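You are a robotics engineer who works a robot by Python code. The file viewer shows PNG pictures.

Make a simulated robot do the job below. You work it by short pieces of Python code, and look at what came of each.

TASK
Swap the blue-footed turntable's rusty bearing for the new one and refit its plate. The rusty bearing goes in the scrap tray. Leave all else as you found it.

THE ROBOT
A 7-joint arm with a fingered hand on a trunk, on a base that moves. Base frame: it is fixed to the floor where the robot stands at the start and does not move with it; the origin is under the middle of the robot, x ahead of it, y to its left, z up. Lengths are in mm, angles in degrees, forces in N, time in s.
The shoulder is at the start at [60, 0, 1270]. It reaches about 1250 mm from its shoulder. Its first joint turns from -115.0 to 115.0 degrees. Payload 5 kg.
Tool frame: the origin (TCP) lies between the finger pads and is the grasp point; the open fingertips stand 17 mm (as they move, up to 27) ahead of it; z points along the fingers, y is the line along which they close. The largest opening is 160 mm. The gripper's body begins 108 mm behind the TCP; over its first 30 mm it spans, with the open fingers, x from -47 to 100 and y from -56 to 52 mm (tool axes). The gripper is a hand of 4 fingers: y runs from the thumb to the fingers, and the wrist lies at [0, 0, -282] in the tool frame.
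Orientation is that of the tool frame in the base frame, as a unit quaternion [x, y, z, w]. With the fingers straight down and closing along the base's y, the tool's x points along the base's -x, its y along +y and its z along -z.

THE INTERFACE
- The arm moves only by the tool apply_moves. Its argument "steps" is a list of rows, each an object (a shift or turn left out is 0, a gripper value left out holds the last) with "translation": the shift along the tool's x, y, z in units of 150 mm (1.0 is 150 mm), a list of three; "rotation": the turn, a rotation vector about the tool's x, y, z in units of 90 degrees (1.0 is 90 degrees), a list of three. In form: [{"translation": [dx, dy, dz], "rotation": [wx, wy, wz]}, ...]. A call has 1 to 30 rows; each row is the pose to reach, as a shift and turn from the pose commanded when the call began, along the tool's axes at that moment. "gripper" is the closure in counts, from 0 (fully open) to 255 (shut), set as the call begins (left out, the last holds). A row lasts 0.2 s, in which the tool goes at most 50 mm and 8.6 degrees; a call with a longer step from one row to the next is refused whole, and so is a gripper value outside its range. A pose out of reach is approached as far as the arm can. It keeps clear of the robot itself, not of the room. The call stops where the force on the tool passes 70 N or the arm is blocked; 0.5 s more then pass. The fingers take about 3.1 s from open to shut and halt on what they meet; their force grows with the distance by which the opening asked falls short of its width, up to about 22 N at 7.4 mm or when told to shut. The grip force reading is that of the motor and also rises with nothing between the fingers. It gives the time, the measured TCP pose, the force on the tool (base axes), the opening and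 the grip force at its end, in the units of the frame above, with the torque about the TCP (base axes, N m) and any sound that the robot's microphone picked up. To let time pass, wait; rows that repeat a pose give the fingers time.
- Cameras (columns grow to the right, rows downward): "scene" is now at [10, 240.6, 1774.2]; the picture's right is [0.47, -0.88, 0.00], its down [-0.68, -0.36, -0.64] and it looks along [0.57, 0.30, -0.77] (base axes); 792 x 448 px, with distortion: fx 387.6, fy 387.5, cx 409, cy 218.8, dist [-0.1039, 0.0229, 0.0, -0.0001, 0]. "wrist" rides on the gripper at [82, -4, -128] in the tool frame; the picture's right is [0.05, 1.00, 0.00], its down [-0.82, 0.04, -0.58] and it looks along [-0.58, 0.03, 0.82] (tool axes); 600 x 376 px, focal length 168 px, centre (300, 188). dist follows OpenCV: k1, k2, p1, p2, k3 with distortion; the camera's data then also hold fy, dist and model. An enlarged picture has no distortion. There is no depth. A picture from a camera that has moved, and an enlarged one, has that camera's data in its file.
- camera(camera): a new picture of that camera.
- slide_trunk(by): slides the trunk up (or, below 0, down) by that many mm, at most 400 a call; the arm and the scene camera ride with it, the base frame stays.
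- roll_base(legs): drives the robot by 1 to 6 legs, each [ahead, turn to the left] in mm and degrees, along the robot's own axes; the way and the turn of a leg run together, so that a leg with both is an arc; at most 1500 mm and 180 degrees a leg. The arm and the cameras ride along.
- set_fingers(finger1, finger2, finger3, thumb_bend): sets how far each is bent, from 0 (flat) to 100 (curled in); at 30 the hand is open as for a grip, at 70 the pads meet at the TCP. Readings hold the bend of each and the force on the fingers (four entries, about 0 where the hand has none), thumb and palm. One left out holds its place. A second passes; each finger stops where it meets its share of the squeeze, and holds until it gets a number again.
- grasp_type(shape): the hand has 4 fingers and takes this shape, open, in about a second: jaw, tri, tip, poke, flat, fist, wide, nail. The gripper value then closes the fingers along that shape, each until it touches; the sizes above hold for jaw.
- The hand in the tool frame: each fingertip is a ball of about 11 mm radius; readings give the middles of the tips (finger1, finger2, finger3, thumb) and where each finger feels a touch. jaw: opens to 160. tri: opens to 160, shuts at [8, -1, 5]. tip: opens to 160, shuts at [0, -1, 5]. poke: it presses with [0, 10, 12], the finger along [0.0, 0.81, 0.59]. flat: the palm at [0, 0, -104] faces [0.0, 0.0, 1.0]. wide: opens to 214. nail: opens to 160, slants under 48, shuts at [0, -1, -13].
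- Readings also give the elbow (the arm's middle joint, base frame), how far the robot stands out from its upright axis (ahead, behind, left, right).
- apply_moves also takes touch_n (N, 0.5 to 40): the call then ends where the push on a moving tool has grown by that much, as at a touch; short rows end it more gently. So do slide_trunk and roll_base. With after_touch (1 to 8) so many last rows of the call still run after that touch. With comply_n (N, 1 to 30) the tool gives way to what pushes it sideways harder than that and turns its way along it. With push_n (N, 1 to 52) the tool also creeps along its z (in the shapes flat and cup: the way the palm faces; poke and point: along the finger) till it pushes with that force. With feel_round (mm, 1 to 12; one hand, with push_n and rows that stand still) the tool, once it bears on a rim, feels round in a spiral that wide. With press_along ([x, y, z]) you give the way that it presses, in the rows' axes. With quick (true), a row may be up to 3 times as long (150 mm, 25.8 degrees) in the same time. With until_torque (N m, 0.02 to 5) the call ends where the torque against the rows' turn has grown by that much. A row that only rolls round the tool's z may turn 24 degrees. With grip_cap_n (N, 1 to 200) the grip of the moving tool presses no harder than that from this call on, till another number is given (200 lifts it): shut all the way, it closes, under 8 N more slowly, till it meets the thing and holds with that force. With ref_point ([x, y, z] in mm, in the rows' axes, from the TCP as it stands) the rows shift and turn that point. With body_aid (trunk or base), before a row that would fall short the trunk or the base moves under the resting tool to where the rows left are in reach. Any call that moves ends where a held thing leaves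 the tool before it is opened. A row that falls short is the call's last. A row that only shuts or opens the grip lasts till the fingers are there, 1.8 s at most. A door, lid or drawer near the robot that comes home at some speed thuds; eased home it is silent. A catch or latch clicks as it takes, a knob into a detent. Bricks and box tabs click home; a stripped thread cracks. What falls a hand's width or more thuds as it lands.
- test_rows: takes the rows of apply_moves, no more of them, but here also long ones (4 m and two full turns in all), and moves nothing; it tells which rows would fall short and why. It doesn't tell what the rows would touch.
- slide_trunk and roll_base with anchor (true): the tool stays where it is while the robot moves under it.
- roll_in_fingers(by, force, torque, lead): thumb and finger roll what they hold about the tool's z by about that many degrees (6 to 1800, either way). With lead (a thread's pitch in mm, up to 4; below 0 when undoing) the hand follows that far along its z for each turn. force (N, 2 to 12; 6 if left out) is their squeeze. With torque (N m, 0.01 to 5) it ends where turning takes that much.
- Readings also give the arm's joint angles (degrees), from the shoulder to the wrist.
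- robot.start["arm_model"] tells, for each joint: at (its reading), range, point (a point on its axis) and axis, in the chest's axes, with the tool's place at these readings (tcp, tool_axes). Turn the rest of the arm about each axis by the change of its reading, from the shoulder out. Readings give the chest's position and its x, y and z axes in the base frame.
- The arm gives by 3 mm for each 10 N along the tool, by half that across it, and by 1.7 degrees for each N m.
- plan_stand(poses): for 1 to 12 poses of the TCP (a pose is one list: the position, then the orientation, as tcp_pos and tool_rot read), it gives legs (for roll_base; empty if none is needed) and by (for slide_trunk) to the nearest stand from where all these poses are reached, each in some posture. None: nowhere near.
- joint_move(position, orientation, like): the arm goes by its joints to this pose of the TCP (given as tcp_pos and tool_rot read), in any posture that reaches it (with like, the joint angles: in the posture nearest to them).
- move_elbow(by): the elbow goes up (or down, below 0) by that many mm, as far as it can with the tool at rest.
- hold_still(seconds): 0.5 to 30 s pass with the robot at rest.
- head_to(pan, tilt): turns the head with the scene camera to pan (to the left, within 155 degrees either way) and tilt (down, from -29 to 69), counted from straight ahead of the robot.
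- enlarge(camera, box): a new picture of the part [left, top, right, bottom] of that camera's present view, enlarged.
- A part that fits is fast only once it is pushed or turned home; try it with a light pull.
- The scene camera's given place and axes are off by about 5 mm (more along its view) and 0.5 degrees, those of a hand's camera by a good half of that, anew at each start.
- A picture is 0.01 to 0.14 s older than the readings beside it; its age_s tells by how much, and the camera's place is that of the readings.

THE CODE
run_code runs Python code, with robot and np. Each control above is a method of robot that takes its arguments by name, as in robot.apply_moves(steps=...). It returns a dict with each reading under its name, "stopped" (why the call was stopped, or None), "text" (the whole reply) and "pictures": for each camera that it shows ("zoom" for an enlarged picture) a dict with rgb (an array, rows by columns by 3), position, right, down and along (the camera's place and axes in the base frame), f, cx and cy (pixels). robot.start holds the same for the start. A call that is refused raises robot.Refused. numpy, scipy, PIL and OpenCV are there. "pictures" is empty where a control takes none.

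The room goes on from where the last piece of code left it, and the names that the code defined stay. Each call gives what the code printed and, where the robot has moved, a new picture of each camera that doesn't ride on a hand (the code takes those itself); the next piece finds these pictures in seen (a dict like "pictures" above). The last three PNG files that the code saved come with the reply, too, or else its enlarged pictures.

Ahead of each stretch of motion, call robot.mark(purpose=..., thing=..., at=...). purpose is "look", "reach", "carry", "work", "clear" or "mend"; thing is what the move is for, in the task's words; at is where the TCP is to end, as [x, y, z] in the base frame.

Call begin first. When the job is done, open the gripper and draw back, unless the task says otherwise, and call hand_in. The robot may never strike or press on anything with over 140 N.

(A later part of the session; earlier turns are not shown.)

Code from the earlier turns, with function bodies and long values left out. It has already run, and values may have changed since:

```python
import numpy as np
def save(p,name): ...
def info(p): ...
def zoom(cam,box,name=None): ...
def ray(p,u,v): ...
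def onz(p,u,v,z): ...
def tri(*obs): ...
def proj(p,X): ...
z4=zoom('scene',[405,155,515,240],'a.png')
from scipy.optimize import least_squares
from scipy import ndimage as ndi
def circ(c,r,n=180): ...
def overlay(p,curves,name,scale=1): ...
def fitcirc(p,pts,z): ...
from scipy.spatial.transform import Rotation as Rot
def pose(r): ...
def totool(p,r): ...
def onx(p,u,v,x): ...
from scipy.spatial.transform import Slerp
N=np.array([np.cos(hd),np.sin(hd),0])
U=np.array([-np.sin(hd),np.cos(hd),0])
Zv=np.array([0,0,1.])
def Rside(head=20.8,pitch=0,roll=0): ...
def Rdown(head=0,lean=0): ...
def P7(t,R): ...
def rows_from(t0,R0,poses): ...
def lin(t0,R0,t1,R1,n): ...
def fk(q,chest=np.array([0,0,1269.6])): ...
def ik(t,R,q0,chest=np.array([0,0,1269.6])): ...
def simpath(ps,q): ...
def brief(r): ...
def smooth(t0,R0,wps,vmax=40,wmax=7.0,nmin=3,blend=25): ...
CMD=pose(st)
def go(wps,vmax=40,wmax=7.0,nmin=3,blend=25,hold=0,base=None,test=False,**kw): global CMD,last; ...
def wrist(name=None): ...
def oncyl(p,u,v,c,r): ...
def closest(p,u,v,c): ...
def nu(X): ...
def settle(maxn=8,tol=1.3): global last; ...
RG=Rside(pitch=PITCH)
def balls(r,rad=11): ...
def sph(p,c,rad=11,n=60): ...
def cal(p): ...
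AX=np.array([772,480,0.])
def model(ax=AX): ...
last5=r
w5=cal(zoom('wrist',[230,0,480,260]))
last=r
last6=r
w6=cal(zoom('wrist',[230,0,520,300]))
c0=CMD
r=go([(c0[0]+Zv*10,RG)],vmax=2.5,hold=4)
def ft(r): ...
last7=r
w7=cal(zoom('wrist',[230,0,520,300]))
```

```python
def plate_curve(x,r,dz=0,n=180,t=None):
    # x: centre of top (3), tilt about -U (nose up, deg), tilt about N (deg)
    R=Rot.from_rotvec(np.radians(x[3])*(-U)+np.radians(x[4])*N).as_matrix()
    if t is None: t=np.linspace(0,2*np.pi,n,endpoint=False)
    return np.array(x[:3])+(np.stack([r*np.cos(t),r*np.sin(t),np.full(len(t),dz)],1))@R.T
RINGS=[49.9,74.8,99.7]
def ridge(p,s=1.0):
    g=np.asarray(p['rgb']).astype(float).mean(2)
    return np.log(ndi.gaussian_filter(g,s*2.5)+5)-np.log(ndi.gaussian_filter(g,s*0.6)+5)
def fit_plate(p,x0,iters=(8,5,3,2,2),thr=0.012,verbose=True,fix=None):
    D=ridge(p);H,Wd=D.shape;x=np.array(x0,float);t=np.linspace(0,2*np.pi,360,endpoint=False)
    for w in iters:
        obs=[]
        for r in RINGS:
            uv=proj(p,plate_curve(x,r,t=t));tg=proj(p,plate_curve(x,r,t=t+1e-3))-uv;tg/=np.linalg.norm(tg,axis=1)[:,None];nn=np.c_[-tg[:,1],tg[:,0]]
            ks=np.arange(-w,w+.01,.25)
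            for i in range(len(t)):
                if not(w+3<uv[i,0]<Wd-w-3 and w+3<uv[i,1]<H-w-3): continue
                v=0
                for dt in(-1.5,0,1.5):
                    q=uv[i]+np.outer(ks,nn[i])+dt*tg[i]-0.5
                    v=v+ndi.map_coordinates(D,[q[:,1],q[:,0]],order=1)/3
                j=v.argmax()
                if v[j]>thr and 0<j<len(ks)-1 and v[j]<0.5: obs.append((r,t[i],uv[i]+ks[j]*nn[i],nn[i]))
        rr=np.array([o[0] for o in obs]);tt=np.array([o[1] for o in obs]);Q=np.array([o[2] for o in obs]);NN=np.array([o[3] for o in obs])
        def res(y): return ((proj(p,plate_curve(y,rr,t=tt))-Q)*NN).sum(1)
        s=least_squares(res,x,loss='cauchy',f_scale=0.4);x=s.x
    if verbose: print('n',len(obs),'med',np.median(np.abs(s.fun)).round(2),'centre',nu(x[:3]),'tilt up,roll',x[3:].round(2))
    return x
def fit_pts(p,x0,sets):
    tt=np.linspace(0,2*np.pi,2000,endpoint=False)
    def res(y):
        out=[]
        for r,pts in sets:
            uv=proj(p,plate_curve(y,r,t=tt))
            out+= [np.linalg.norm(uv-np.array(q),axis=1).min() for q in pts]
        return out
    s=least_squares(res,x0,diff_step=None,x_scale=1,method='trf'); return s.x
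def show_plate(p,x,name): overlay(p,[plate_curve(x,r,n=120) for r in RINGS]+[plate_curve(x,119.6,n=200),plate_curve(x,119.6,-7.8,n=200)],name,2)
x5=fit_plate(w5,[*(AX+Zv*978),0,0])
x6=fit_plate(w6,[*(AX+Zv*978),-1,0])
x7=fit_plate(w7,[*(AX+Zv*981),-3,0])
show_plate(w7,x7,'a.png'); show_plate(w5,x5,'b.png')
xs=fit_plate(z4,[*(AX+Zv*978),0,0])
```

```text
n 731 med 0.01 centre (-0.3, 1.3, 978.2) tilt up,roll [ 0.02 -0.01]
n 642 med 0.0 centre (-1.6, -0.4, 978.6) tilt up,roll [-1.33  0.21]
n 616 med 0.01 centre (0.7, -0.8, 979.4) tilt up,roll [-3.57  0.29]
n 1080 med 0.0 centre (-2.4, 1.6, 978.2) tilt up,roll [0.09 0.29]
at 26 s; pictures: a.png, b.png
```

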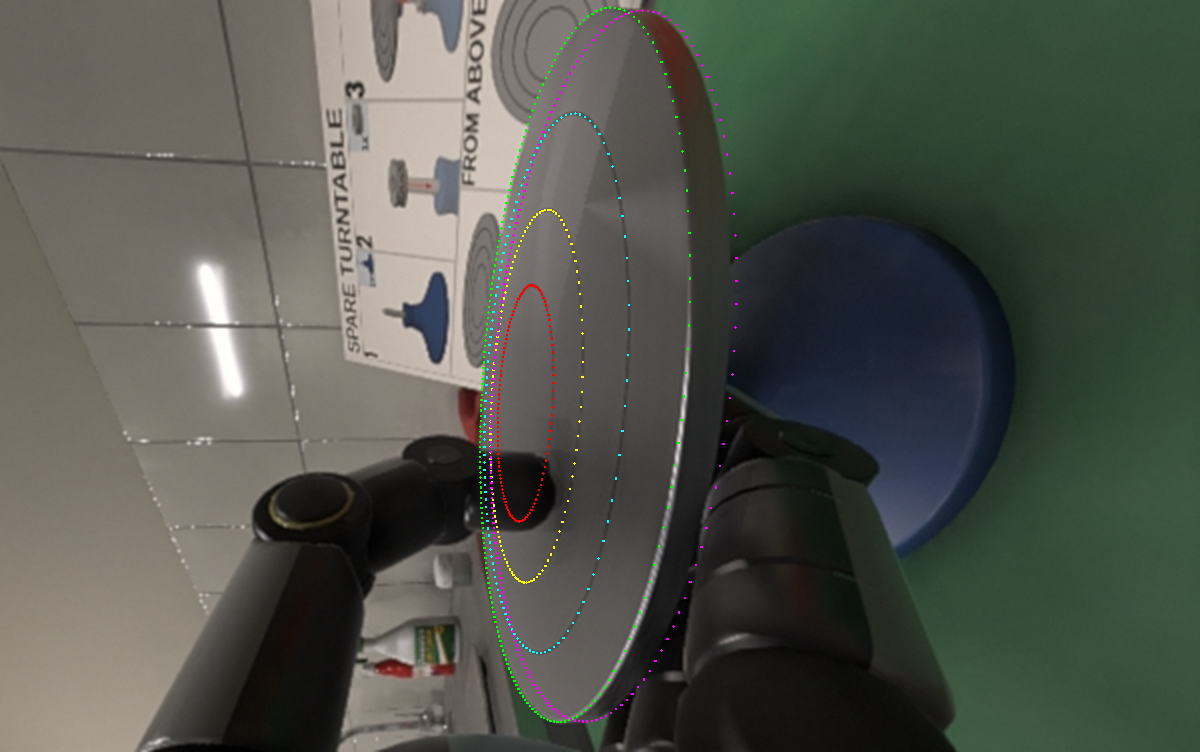

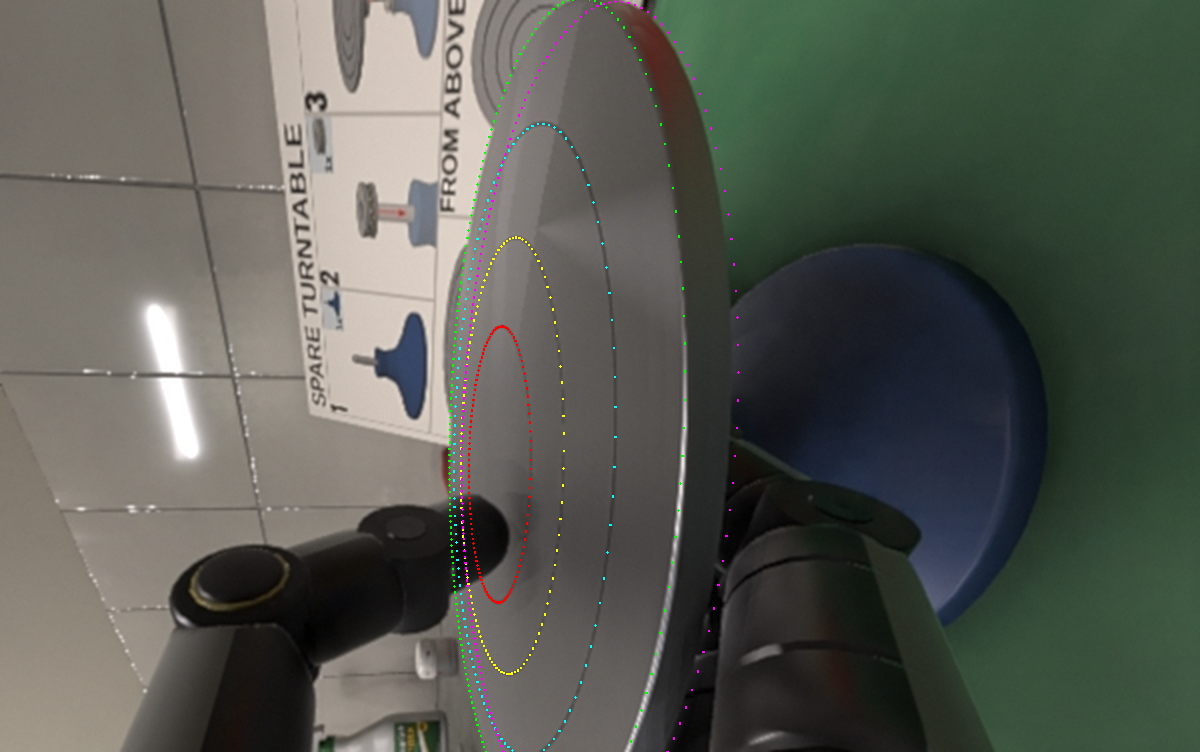

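```python
def about(c,P,deg,axis=None,shift=(0,0,0)):
    a=-U if axis is None else axis
    Rr=Rot.from_rotvec(np.radians(deg)*a).as_matrix()
    return (P+Rr@(c[0]-P)+np.array(shift),Rr@c[1])
def plate_now(guess,name=None):
    w=cal(zoom('wrist',[230,0,520,300])); x=fit_plate(w,guess)
    if name: show_plate(w,x,name)
    return x,w
tgt=about(CMD,AX+Zv*968,4.3,shift=U*1.0+Zv*7)
r=go([tgt],vmax=2.5,wmax=1.2,hold=4); brief(r); print(ft(r))
x8,w8=plate_now([*(AX+Zv*984),0,0],'a.png'); last8=r
```

```text
stopped: None
  time 27.6
  tcp_pos [732.3, 466.7, 1013.8]
  tool_rot [0.596, -0.411, 0.391, -0.568]
  wrist_force [1.1, -0.1, -10.3]
  wrist_torque [-0.14, 0.28, -0.04]
  grip_width 35.7
  grasp_force 23.3
  bend [50.0, 50.0, 50.0, 96.0]
  finger forces [9.2, 10.2, 9.3, 0.0, 18.1, 0.0]
  fingertips [[30.7, 50.2, 7.2], [-0.5, 50.1, 7.3], [-30.2, 50.0, 6.1], [-0.1, 22.6, -23.0]]
  joint angles [-53.9, 61.4, -13.8, 113.5, -154.3, 76.7, 8.5]
  * mean force [1.36, 0.53, -11.22]
  * touch [[29.6, 42.2, 7.1], [0.2, 41.9, 6.7], [-30.0, 42.1, 7.2], [0.5, 34.0, -13.7]]
  * joints allow a turn about the tool's z of [180.0, -190.0]
('F n,u,z', array([ 1.460e+00,  1.000e-02, -1.122e+01]), 'M n,-u,z', array([-0.03, -0.31, -0.04]))
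n 616 med 0.19 centre (-0.5, 0.6, 978.5) tilt up,roll [-3.27 -0.14]
at 28 s; pictures: scene, a.png
```

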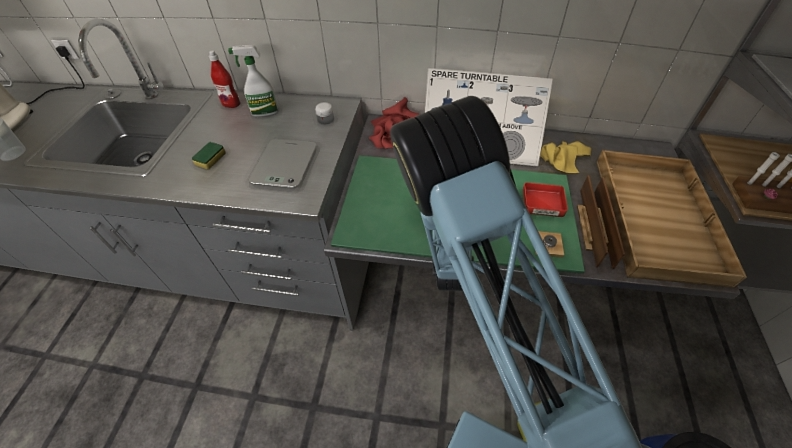

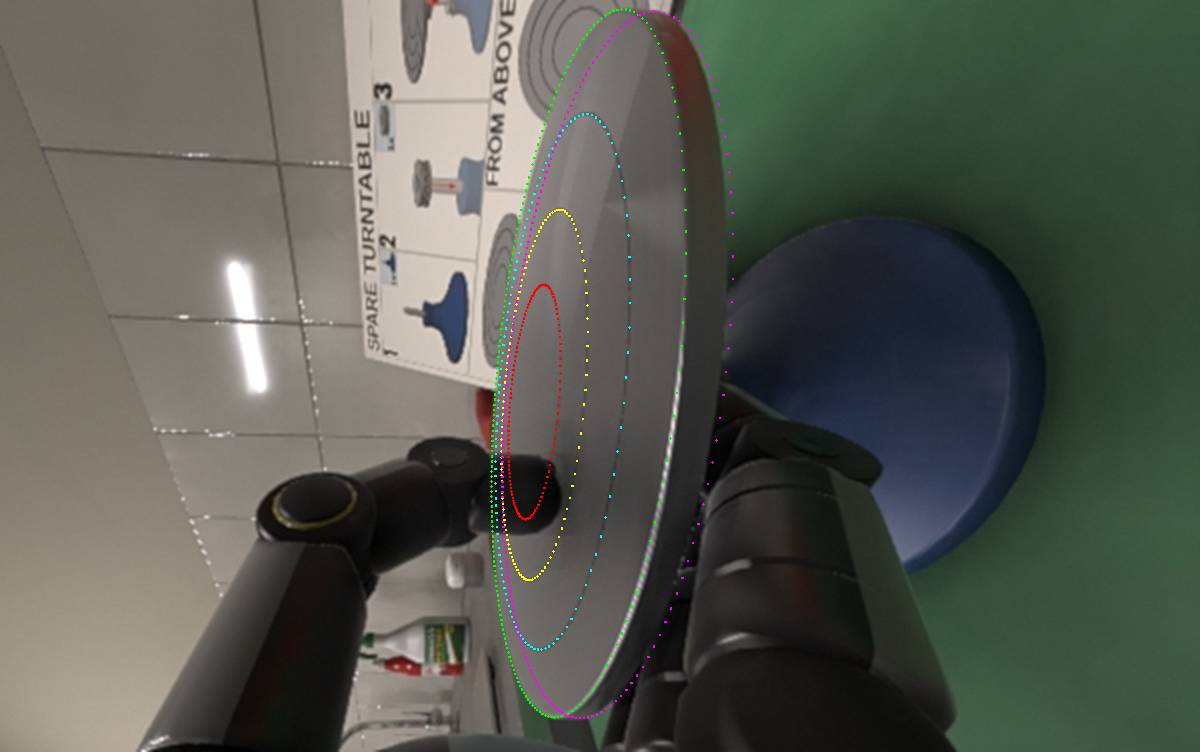

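```python
tgt=about(CMD,AX+Zv*972,4.0,shift=Zv*7+N*0.5)
r=go([tgt],vmax=2.5,wmax=1.2,hold=5); brief(r); print(ft(r))
x9,w9=plate_now([*(AX+Zv*983),-1,0],'a.png'); last9=r
```

```text
stopped: None
  time 29.9
  tcp_pos [728.2, 465.6, 1017.9]
  tool_rot [-0.577, 0.399, -0.404, 0.587]
  wrist_force [0.0, -1.5, -11.0]
  wrist_torque [-0.2, 0.39, 0.0]
  grip_width 36.4
  grasp_force 24.5
  bend [50.0, 50.0, 50.0, 95.0]
  finger forces [9.8, 10.3, 9.6, 0.0, 19.3, 0.0]
  fingertips [[30.0, 51.1, 6.7], [1.1, 50.5, 6.6], [-30.2, 51.8, 7.1], [0.3, 22.9, -24.3]]
  joint angles [-54.4, 63.0, -13.9, 113.1, -152.9, 81.3, 9.0]
  * mean force [0.12, -1.0, -10.58]
  * touch [[30.4, 42.5, 6.6], [0.4, 43.0, 6.3], [-29.8, 42.6, 7.0], [0.4, 34.4, -15.5]]
  * joints allow a turn about the tool's z of [180.0, -190.0]
('F n,u,z', array([ -0.24,  -0.98, -10.58]), 'M n,-u,z', array([-0.05, -0.44,  0.  ]))
n 678 med 0.24 centre (-2.1, 0.8, 985.4) tilt up,roll [ 0.07 -0.1 ]
at 30 s; pictures: scene, a.png
```

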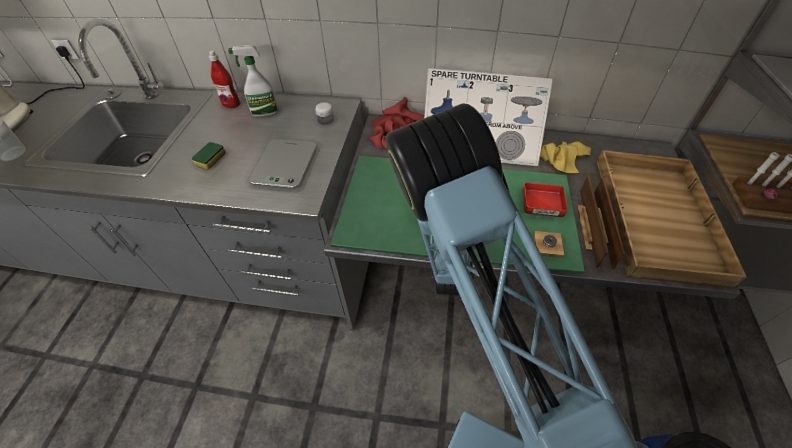

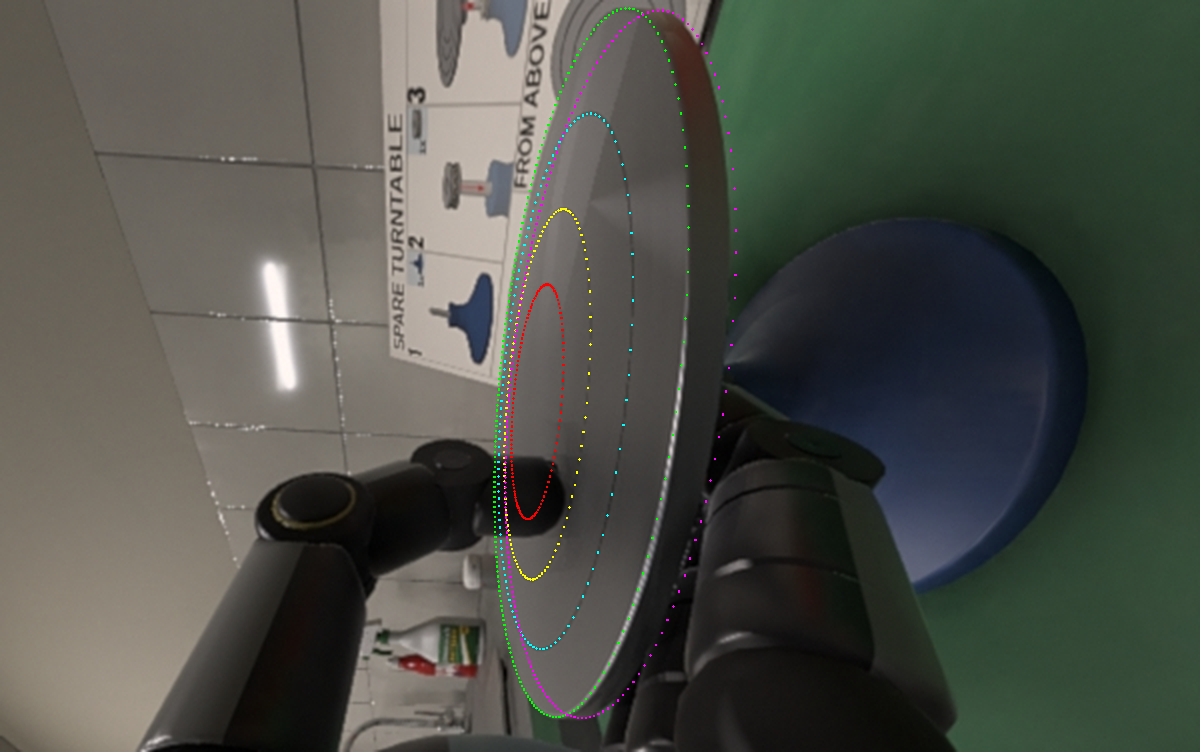

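```python
c0=CMD
r=go([(c0[0]+Zv*8+N*1.2+U*0.3,c0[1]),(c0[0]+Zv*52+N*1.2+U*0.3,c0[1])],vmax=6,blend=2,hold=3,touch_n=8); brief(r); print(ft(r))
x10,w10=plate_now([*(AX+Zv*(985.4+r['tcp_pos'][2]-1017.9)),0,0],'a.png'); last10=r
w10b=cal(zoom('wrist',[370,80,500,200],'b.png'))
```

```text
stopped: None
  time 33.8
  tcp_pos [730.1, 465.3, 1073.6]
  tool_rot [-0.573, 0.395, -0.408, 0.591]
  wrist_force [-0.6, -0.1, -11.7]
  wrist_torque [-0.15, 0.46, -0.03]
  grip_width 36.7
  grasp_force 25.0
  bend [50.0, 50.0, 50.0, 96.0]
  finger forces [9.8, 10.4, 9.9, 0.0, 19.2, 0.1]
  fingertips [[30.0, 51.1, 6.7], [1.1, 50.5, 6.6], [-30.2, 51.8, 7.1], [0.3, 22.9, -24.3]]
  joint angles [-55.1, 57.3, -15.2, 115.9, -153.8, 79.4, 8.0]
  * mean force [-0.19, 0.09, -10.68]
  * touch [[29.8, 42.0, 7.5], [0.3, 43.2, 7.1], [-29.7, 43.7, 7.7], [-0.2, 35.4, -15.1]]
  * joints allow a turn about the tool's z of [180.0, -210.0]
('F n,u,z', array([ -0.15,   0.15, -10.68]), 'M n,-u,z', array([ 0.02, -0.48, -0.03]))
n 714 med 0.25 centre (1.2, 0.8, 1040.7) tilt up,roll [ 0.75 -0.07]
at 34 s; pictures: scene, a.png, b.png
```

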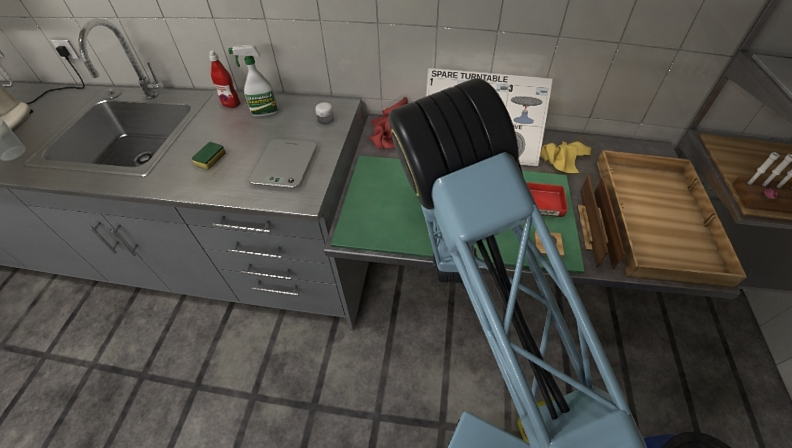

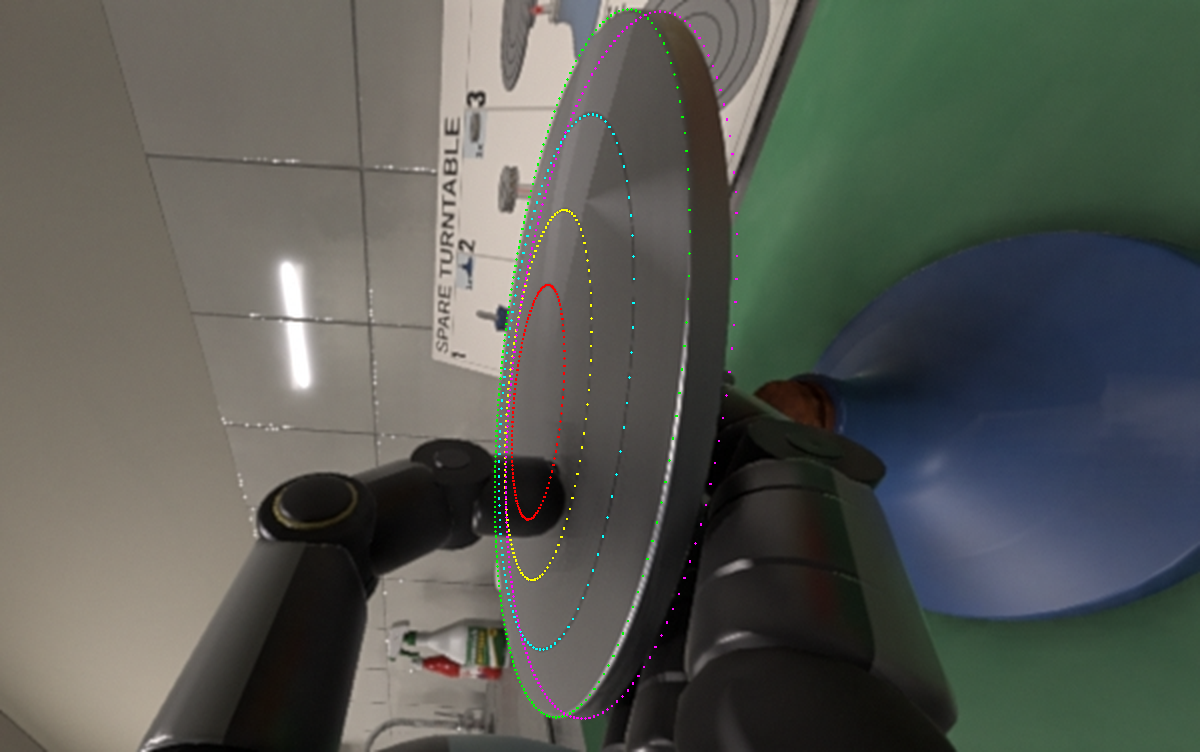

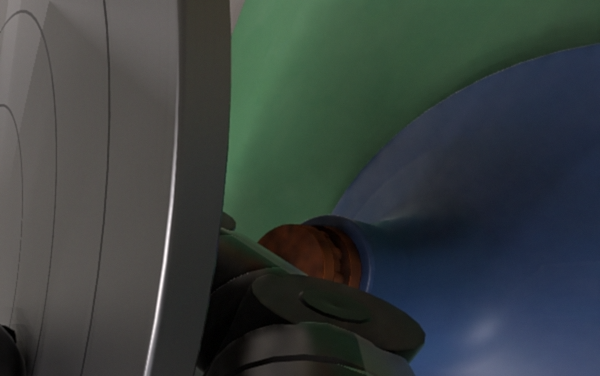

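```python
PARK=AX-N*122+U*190
c0=about(CMD,x10[:3],-0.5)
off=c0[0]-x10[:3]
print(off)
robot.mark(purpose='carry',thing='plate',at=[float(a) for a in PARK+Zv*895+off])
wps=[(AX-N*100+U*155+Zv*1034+off,c0[1]),(PARK+Zv*975+off,c0[1]),(PARK+Zv*912+off,c0[1])]
print(go(wps,vmax=22,test=True)['text'])
r=go(wps,vmax=22,hold=2); brief(r); print(ft(r))
x11,w11=plate_now([*(PARK+Zv*912),0,0],'a.png'); last11=r
W11=cal(wrist())
edge=np.array([AX-N*158+U*k+Zv*853.2 for k in np.arange(-100,360,4)]); edge2=np.array([AX-N*174+U*k+Zv*842 for k in np.arange(-100,378,4)])
overlay(W11,[edge,edge2,circ(PARK+Zv*853.2,24)]+model()[3:],'b.png',2)
```

```text
[-42.73090743 -15.68096678  32.10694799]
every row is in reach
fingertips at the last pose, as now bent (base frame): [[566.0, 574.0, 894.0], [555.0, 602.0, 894.0], [545.0, 630.0, 894.0], [526.0, 591.0, 921.0]]
stopped: None
  time 37.6
  tcp_pos [547.0, 598.8, 946.3]
  tool_rot [-0.575, 0.396, -0.407, 0.589]
  wrist_force [0.2, -0.2, -11.0]
  wrist_torque [-0.15, 0.41, -0.01]
  grip_width 36.6
  grasp_force 23.4
  bend [50.0, 50.0, 50.0, 96.0]
  finger forces [9.3, 10.0, 9.4, 0.0, 18.0, 0.1]
  fingertips [[30.0, 51.1, 6.7], [1.1, 50.5, 6.6], [-30.2, 51.8, 7.1], [0.3, 22.9, -24.3]]
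  joint angles [-69.2, 70.1, -3.7, 107.7, -132.8, 87.4, 0.7]
  * mean force [0.03, 0.24, -11.36]
  * touch [[30.3, 43.6, 7.1], [1.0, 43.7, 7.7], [-29.9, 42.1, 7.0], [-0.3, 34.4, -15.4]]
  * joints allow a turn about the tool's z of [200.0, -190.0]
('F n,u,z', array([  0.11,   0.21, -11.36]), 'M n,-u,z', array([ 0.01, -0.44, -0.01]))
n 565 med 0.01 centre (-126.3, 190.6, 912.6) tilt up,roll [-0.25 -0.13]
at 38 s; pictures: scene, a.png, b.png
```

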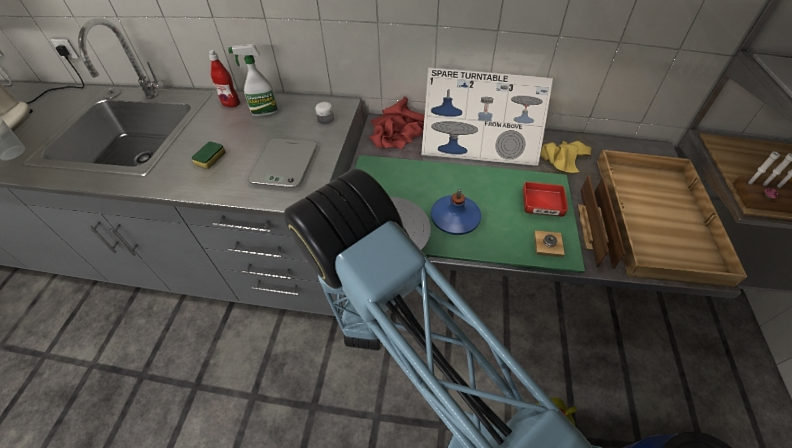

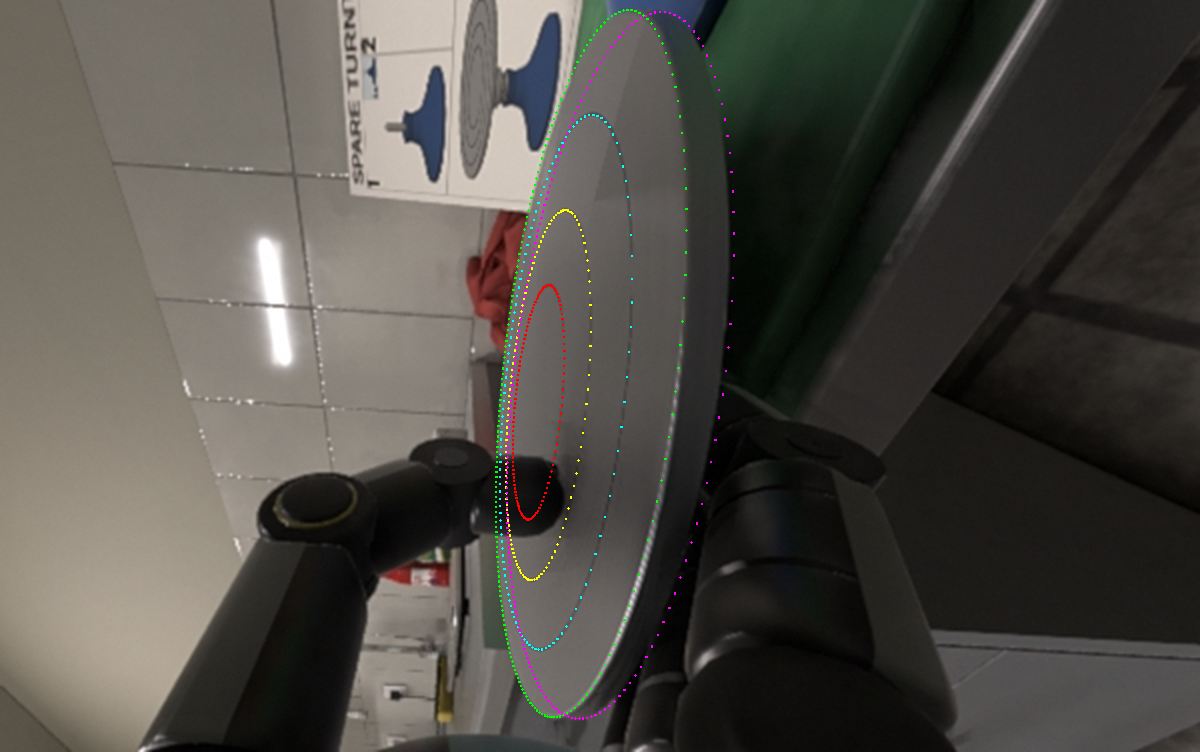

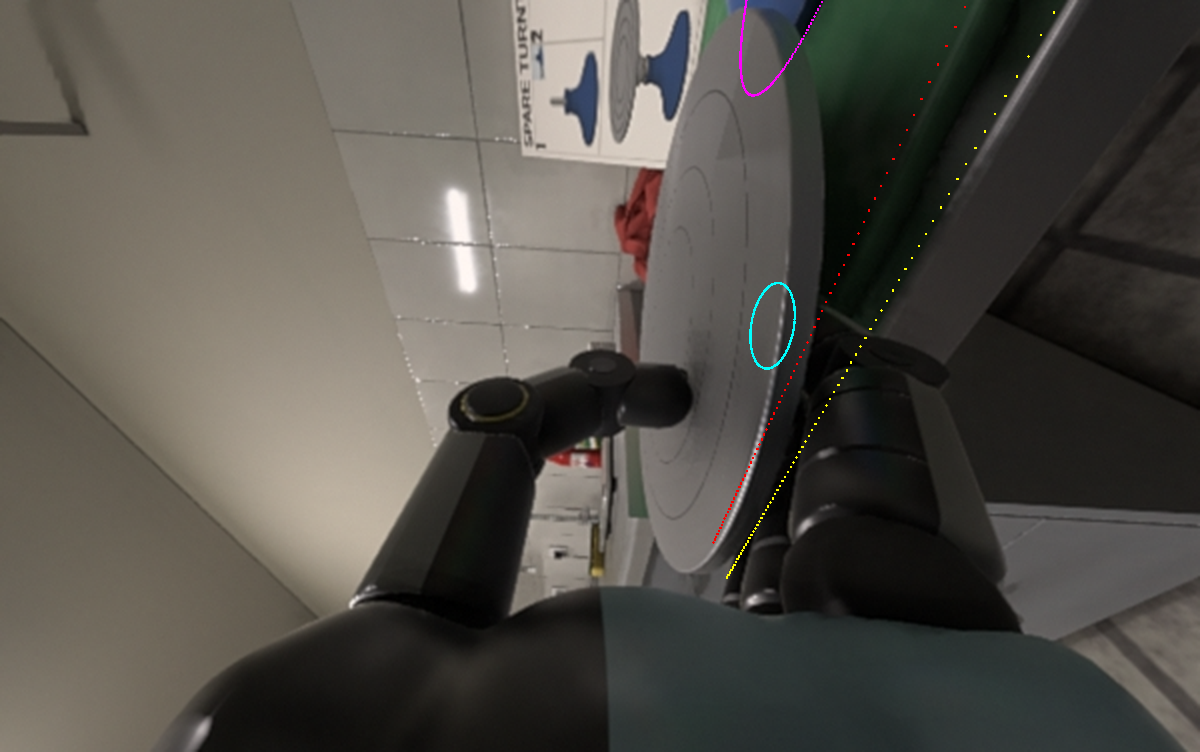

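```python
c0=CMD
r=go([(c0[0]+N*2.5-Zv*8,c0[1]),(c0[0]+N*2.5-Zv*24,c0[1])],vmax=3,blend=3,touch_n=3); brief(r); print(ft(r))
x12,w12=plate_now([*(PARK+Zv*(912.6+r['tcp_pos'][2]-946.3)),0,0]); last12=r
def pit(r): return round(float(np.degrees(np.arcsin(pose(r)[1][2,2]))),2)
print(pit(r),[pit(q) for q in (last5,last6,last7,last8,last9,last10,last11)])
```

```text
stopped: stopped in row 9: the force on the tool changed by as much as was asked; the commanded pose now lies on the row's line, as far along as the tool got
  time 39.8
  tcp_pos [550.2, 600.0, 928.9]
  tool_rot [-0.575, 0.396, -0.407, 0.589]
  wrist_force [-1.2, 0.1, -9.2]
  wrist_torque [-0.2, 0.45, 0.02]
  grip_width 36.6
  grasp_force 25.3
  bend [50.0, 50.0, 50.0, 96.0]
  finger forces [9.7, 10.4, 9.6, 0.1, 20.8, 0.0]
  fingertips [[30.0, 51.1, 6.7], [1.1, 50.5, 6.6], [-30.2, 51.8, 7.1], [0.3, 22.9, -24.3]]
  joint angles [-69.2, 72.0, -3.9, 106.0, -132.8, 87.3, 1.0]
  * touch [[30.4, 43.0, 6.7], [-0.1, 42.9, 7.1], [-30.2, 43.5, 6.9], [-0.3, 35.0, -14.8]]
  * joints allow a turn about the tool's z of [200.0, -190.0]
  * stopped in row 9 the force on the tool changed by as much as was asked; the commanded pose now lies on the row's line, as far along as the tool got
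('F n,u,z', array([-1.09,  0.52, -9.2 ]), 'M n,-u,z', array([-0.03, -0.49,  0.02]))
n 583 med 0.02 centre (-121.0, 189.7, 896.3) tilt up,roll [ 0.4  -0.12]
1.44 [-6.26, -5.29, -5.92, -2.79, 0.9, 1.8, 1.44]
at 40 s; pictures: scene, 108_zoom.png
```

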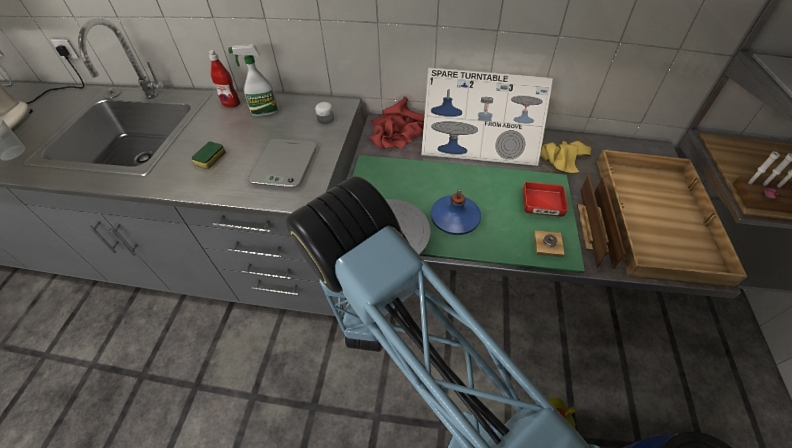

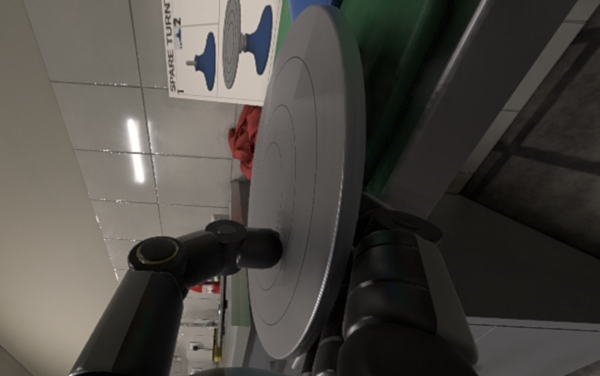

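```python
def go(wps,vmax=40,wmax=7.0,nmin=3,blend=25,hold=0,base=None,test=False,**kw):
    global last,CMD
    t0,R0=CMD if base is None else base
    ps=smooth(t0,R0,wps,vmax,wmax,nmin,blend); ps+= [ps[-1]]*hold
    assert len(ps)<=30,len(ps)
    rows=rows_from(t0,R0,ps)
    if test: return robot.test_rows(steps=rows)
    last=robot.apply_moves(steps=rows,**kw)
    if not last['stopped']: CMD=ps[-1]
    else:
        tm,Rm=pose(last); full=[(t0,R0)]+ps; best=None
        for (a,Ra),(b,Rb) in zip(full[:-1],full[1:]):
            d=b-a; s=np.clip((tm-a)@d/max(d@d,1e-9),0,1); e=np.linalg.norm(a+s*d-tm)
            if best is None or e<best[0]: best=(e,a+s*d,Slerp([0,1],Rot.from_matrix([Ra,Rb]))(s).as_matrix())
        CMD=best[1:]
    return last
cx=c0[0]+N*2.5; cx[2]=928.9; CMD=(cx,c0[1]); print(nu(cx),nu(last['tcp_pos']))
tg=cx+N*4.0; tg[2]=921.2
r=go([(tg,RG)],vmax=2.5,wmax=1.6,hold=3); brief(r); print(ft(r),pit(r))
x13,w13=plate_now([*(PARK+Zv*895.7),0,0],'a.png'); last13=r
```

```text
(-165.0, 190.5, 928.9) (-164.7, 190.9, 928.9)
stopped: None
  time 41.9
  tcp_pos [552.9, 599.9, 926.3]
  tool_rot [0.605, -0.418, 0.384, -0.558]
  wrist_force [-1.8, -0.6, 6.1]
  wrist_torque [0.12, -0.45, 0.02]
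  grip_width 35.6
  grasp_force 28.4
  bend [52.0, 52.0, 52.0, 92.0]
  finger forces [4.8, 14.8, 5.3, 0.0, 31.7, 0.0]
  fingertips [[29.7, 47.9, 6.5], [0.5, 46.6, 5.9], [-30.2, 47.1, 6.1], [-0.2, 22.0, -23.1]]
  joint angles [-67.9, 69.1, -3.0, 107.7, -133.9, 81.1, -0.4]
  * mean force [-2.24, -0.94, 6.08]
  * touch [[30.5, 39.2, 6.1], [-1.6, 44.2, -76.5], [-29.2, 39.1, 5.8], [-0.2, 31.7, -13.7]]
  * joints allow a turn about the tool's z of [210.0, -180.0]
('F n,u,z', array([-2.43, -0.08,  6.08]), 'M n,-u,z', array([-0.05,  0.46,  0.02])) -4.7
n 607 med 0.02 centre (-119.2, 190.4, 896.1) tilt up,roll [-0.83 -0.04]
at 42 s; pictures: scene, a.png
```

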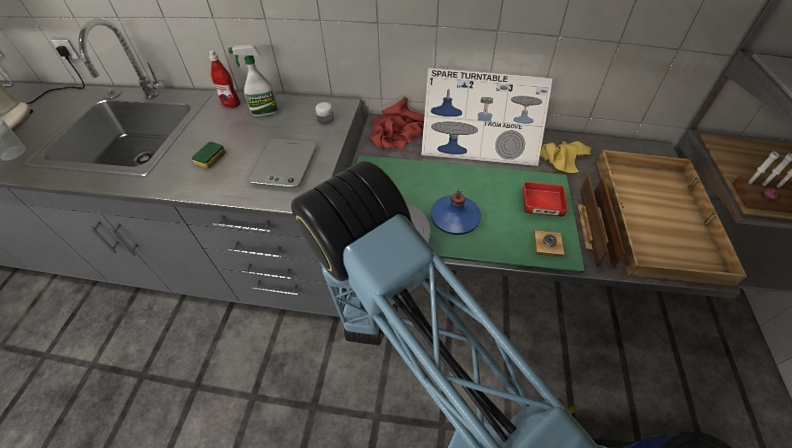

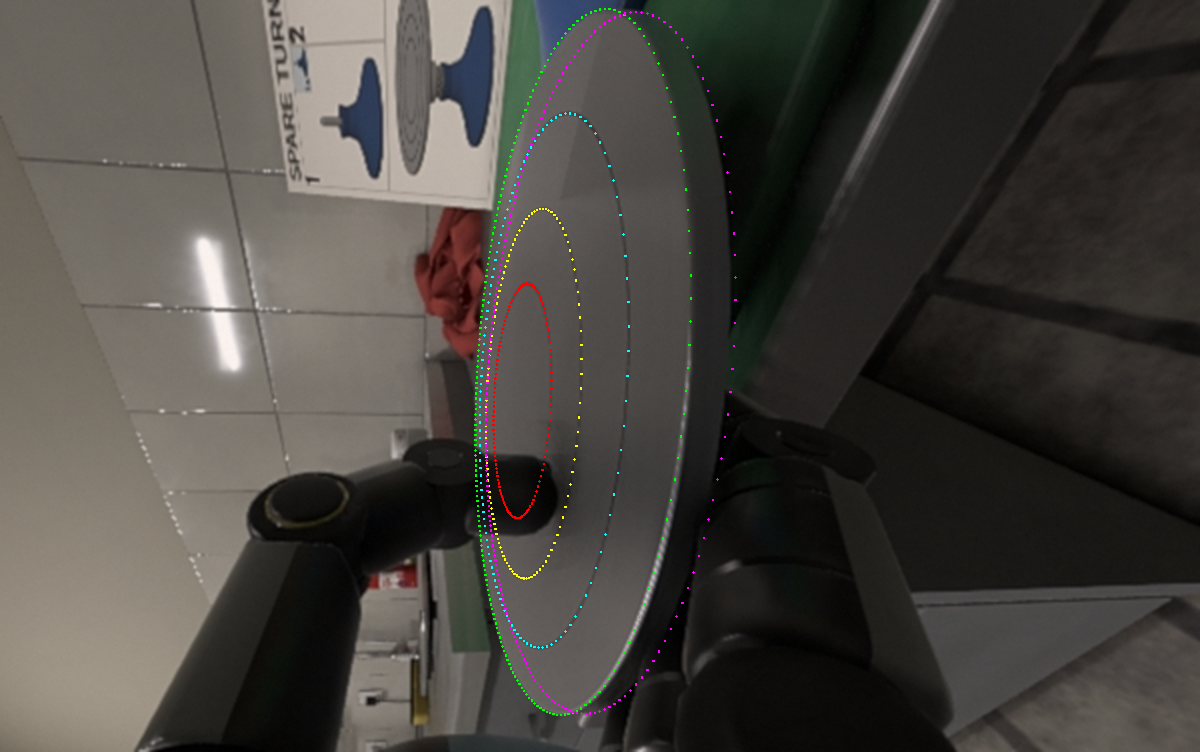

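```python
robot.mark(purpose='clear',thing='plate',at=[float(a) for a in PARK-N*185+Zv*918])
r=robot.set_fingers(thumb_bend=72); last=r; brief(r); print(ft(r),pit(r))
x14,w14=plate_now([*(PARK+Zv*895.7),0,0],'a.png'); last14=r
print([nu(c) for c in balls(r)])
```

```text
stopped: None
  time 43.2
  tcp_pos [553.5, 600.7, 921.3]
  tool_rot [0.613, -0.422, 0.378, -0.551]
  wrist_force [-1.8, 0.8, -1.5]
  wrist_torque [0.02, -0.03, -0.02]
  grip_width 50.8
  grasp_force 1.5
  bend [51.0, 51.0, 51.0, 71.0]
  finger forces [0.0, 1.9, 0.0, 0.1, 0.1, 0.1]
  fingertips [[30.4, 48.4, 6.2], [-0.4, 47.3, 6.0], [-30.1, 48.0, 6.9], [0.0, -9.7, 2.2]]
  joint angles [-67.6, 68.7, -2.7, 107.9, -134.1, 79.8, -0.6]
  * mean force [-1.52, -0.19, -0.06]
  * touch [None, [-0.8, 43.7, -75.3], None, None]
('F n,u,z', array([-1.49,  0.36, -0.06]), 'M n,-u,z', array([ 0.01,  0.04, -0.02])) -6.16
n 677 med 0.0 centre (-120.3, 191.3, 896.1) tilt up,roll [-0.36 -0.03]
[(-160.3, 160.1, 872.5), (-160.5, 190.9, 873.6), (-159.8, 220.6, 872.9), (-158.2, 190.4, 930.7)]
at 43 s; pictures: scene, a.png
```

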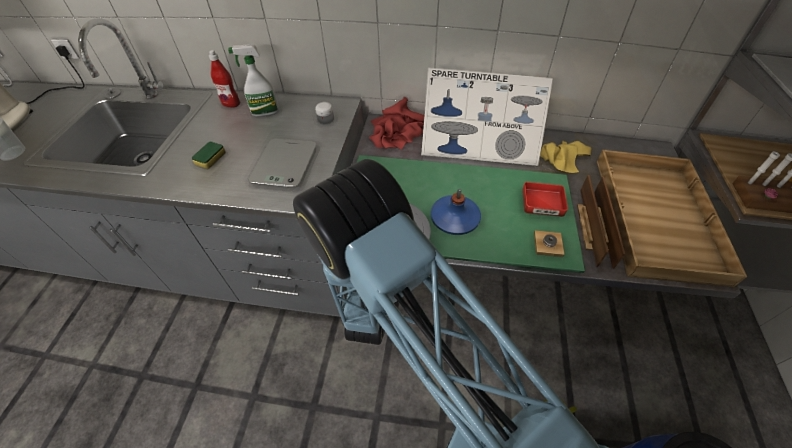

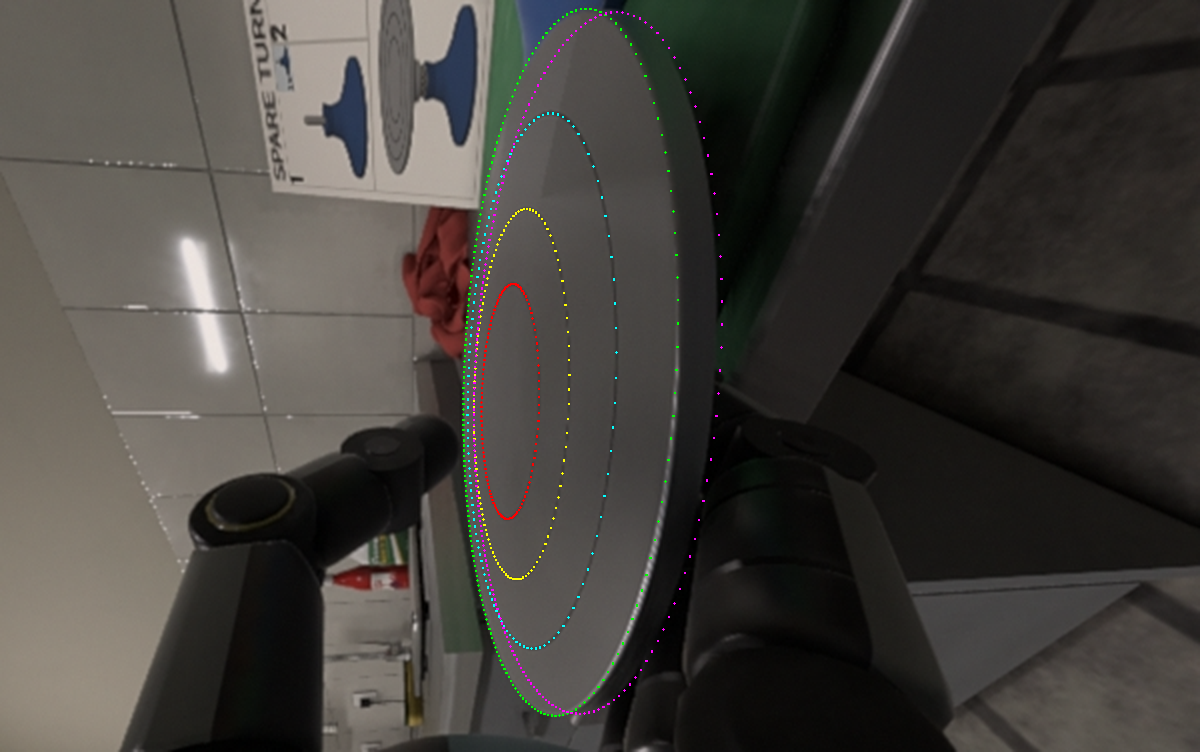

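```python
PARKC=x14[:3].copy()
c0=CMD
r=go([(c0[0]-N*20-Zv*1,c0[1]),(c0[0]-N*125,c0[1])],vmax=22,blend=6); brief(r)
last15=r
w15=cal(zoom('wrist',[230,0,520,300])); x15=fit_plate(w15,[*PARKC,0,0]); 
s3=zoom('scene',[425,180,490,240],'a.png')
s4=zoom('scene',[510,175,590,265],'b.png')
save(w15,'c.png')
print(info(s3));print(info(s4))
```

```text
stopped: None
  time 45.7
  tcp_pos [437.2, 556.8, 920.9]
  tool_rot [0.613, -0.422, 0.378, -0.551]
  wrist_force [-0.4, 0.7, 0.5]
  wrist_torque [0.02, -0.01, -0.03]
  grip_width 49.3
  grasp_force 0.0
  bend [51.0, 52.0, 51.0, 72.0]
  finger forces [0.0, 0.0, 0.1, 0.1, 0.1, 0.1]
  fingertips [[30.4, 48.4, 6.2], [0.6, 46.8, 5.6], [-30.1, 48.0, 6.9], [0.5, -9.0, 2.6]]
  joint angles [-73.5, 68.0, 2.4, 118.4, -126.6, 89.4, 3.8]
  * joints allow a turn about the tool's z of [200.0, -170.0]
n 389 med 0.5 centre (-117.9, 190.2, 897.3) tilt up,roll [5.77 0.05]
{'position': array([   9.9,  241.1, 1771. ]), 'right': array([ 4.710e-01, -8.821e-01,  3.000e-04]), 'down': array([-0.6767, -0.3615, -0.6414]), 'along': array([ 0.5659,  0.3019, -0.7672]), 'f': 2874.3, 'cx': 34.3, 'cy': 289.2, 'age_s': 0.066}
{'position': array([   9.9,  241.1, 1771. ]), 'right': array([ 4.710e-01, -8.821e-01,  3.000e-04]), 'down': array([-0.6767, -0.3615, -0.6414]), 'along': array([ 0.5659,  0.3019, -0.7672]), 'f': 1878.2, 'cx': -300.0, 'cy': 217.5, 'age_s': 0.066}
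at 46 s; pictures: scene, a.png, b.png, c.png
```

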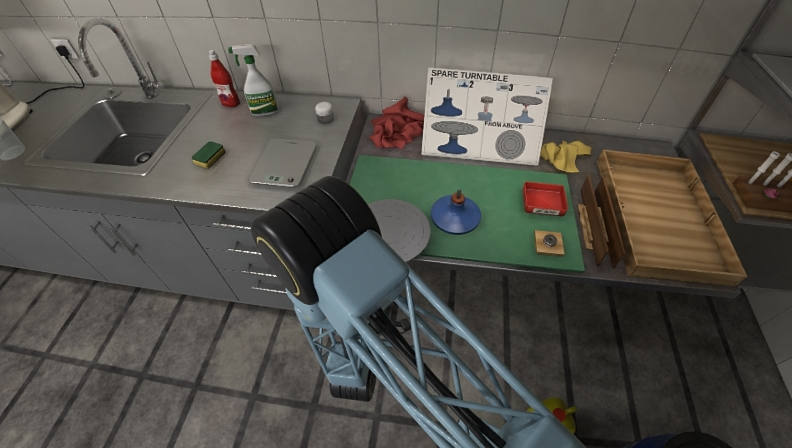

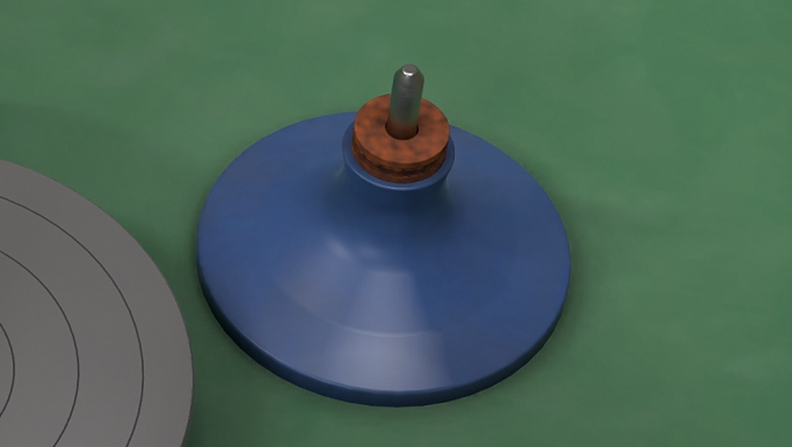

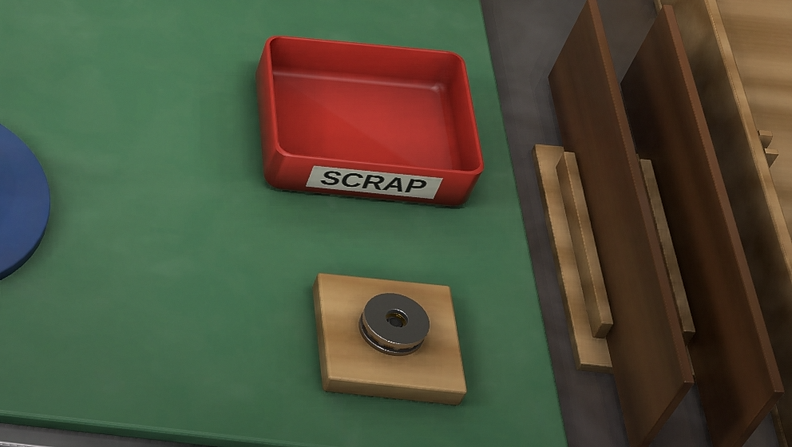

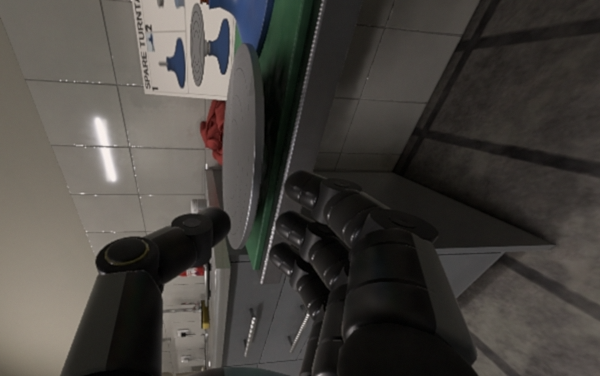

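```python
w15=cal(zoom('wrist',[310,20,410,210])); x15=fit_plate(w15,[*PARKC,0,0],iters=(4,3,2,2)); show_plate(w15,x15,'a.png')
s5=zoom('scene',[370,190,440,270]); xs5=fit_plate(s5,[*PARKC,0,0],iters=(8,5,3,2))
print('rusty top',fitcirc(s3,[(354,128),(449,131),(401,165),(368,103),(438,108)],935.7), nu(onz(s3,401.5,129,935.7)))
print('pin top',closest(s3,409,69,AX-N*2.4+U*1.6),'pin sides',closest(s3,391,100,AX),closest(s3,422,100,AX))
print('foot',fitcirc(s3,[(197,255),(570,262),(390,392),(250,150),(510,150)],861))
for z in (879,881,883): print(z,'new',nu(onz(s4,396.5,318,z)),fitcirc(s4,[(362,316),(431,322),(394,293),(398,344)],z)[1])
print('block',[nu(onz(s4,*uv,869)) for uv in [(318,274),(450,287),(466,394),(328,380)]], nu(onz(s4,461,404,853.2)))
print('tray',[nu(onz(s4,*uv,887)) for uv in [(268,37),(463,54),(484,172),(277,154)]], nu(onz(s4,464,206,853.2)))
```

```text
n 501 med 0.01 centre (-118.6, 190.2, 895.6) tilt up,roll [-0.08 -0.02]
n 699 med 0.01 centre (-120.3, 192.0, 897.2) tilt up,roll [0.08 0.27]
rusty top (array([767.8, 480. ]), np.float64(19.0), array([-0.1, -0.4,  0.2, -0. ,  0.3])) (-3.7, 1.6, 935.7)
pin top (0.4, 968.4) pin sides (7.1, 947.4) (-4.9, 949.7)
foot (array([771.4, 481.2]), np.float64(77.8), array([ 1.1, -1. , -0. , -1.6,  1.4]))
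879 new (-82.0, -277.5, 879.0) 19.6
881 new (-83.6, -276.7, 881.0) 19.5
883 new (-85.2, -276.0, 883.0) 19.5
block [(-45.8, -237.2, 869.0), (-45.8, -315.9, 869.0), (-125.1, -315.1, 869.0), (-125.2, -236.5, 869.0)] (-121.0, -317.6, 853.2)
tray [(139.8, -215.0, 887.0), (140.0, -341.9, 887.0), (35.2, -341.3, 887.0), (34.0, -213.8, 887.0)] (35.7, -339.5, 853.2)
at 46 s; pictures: a.png
```

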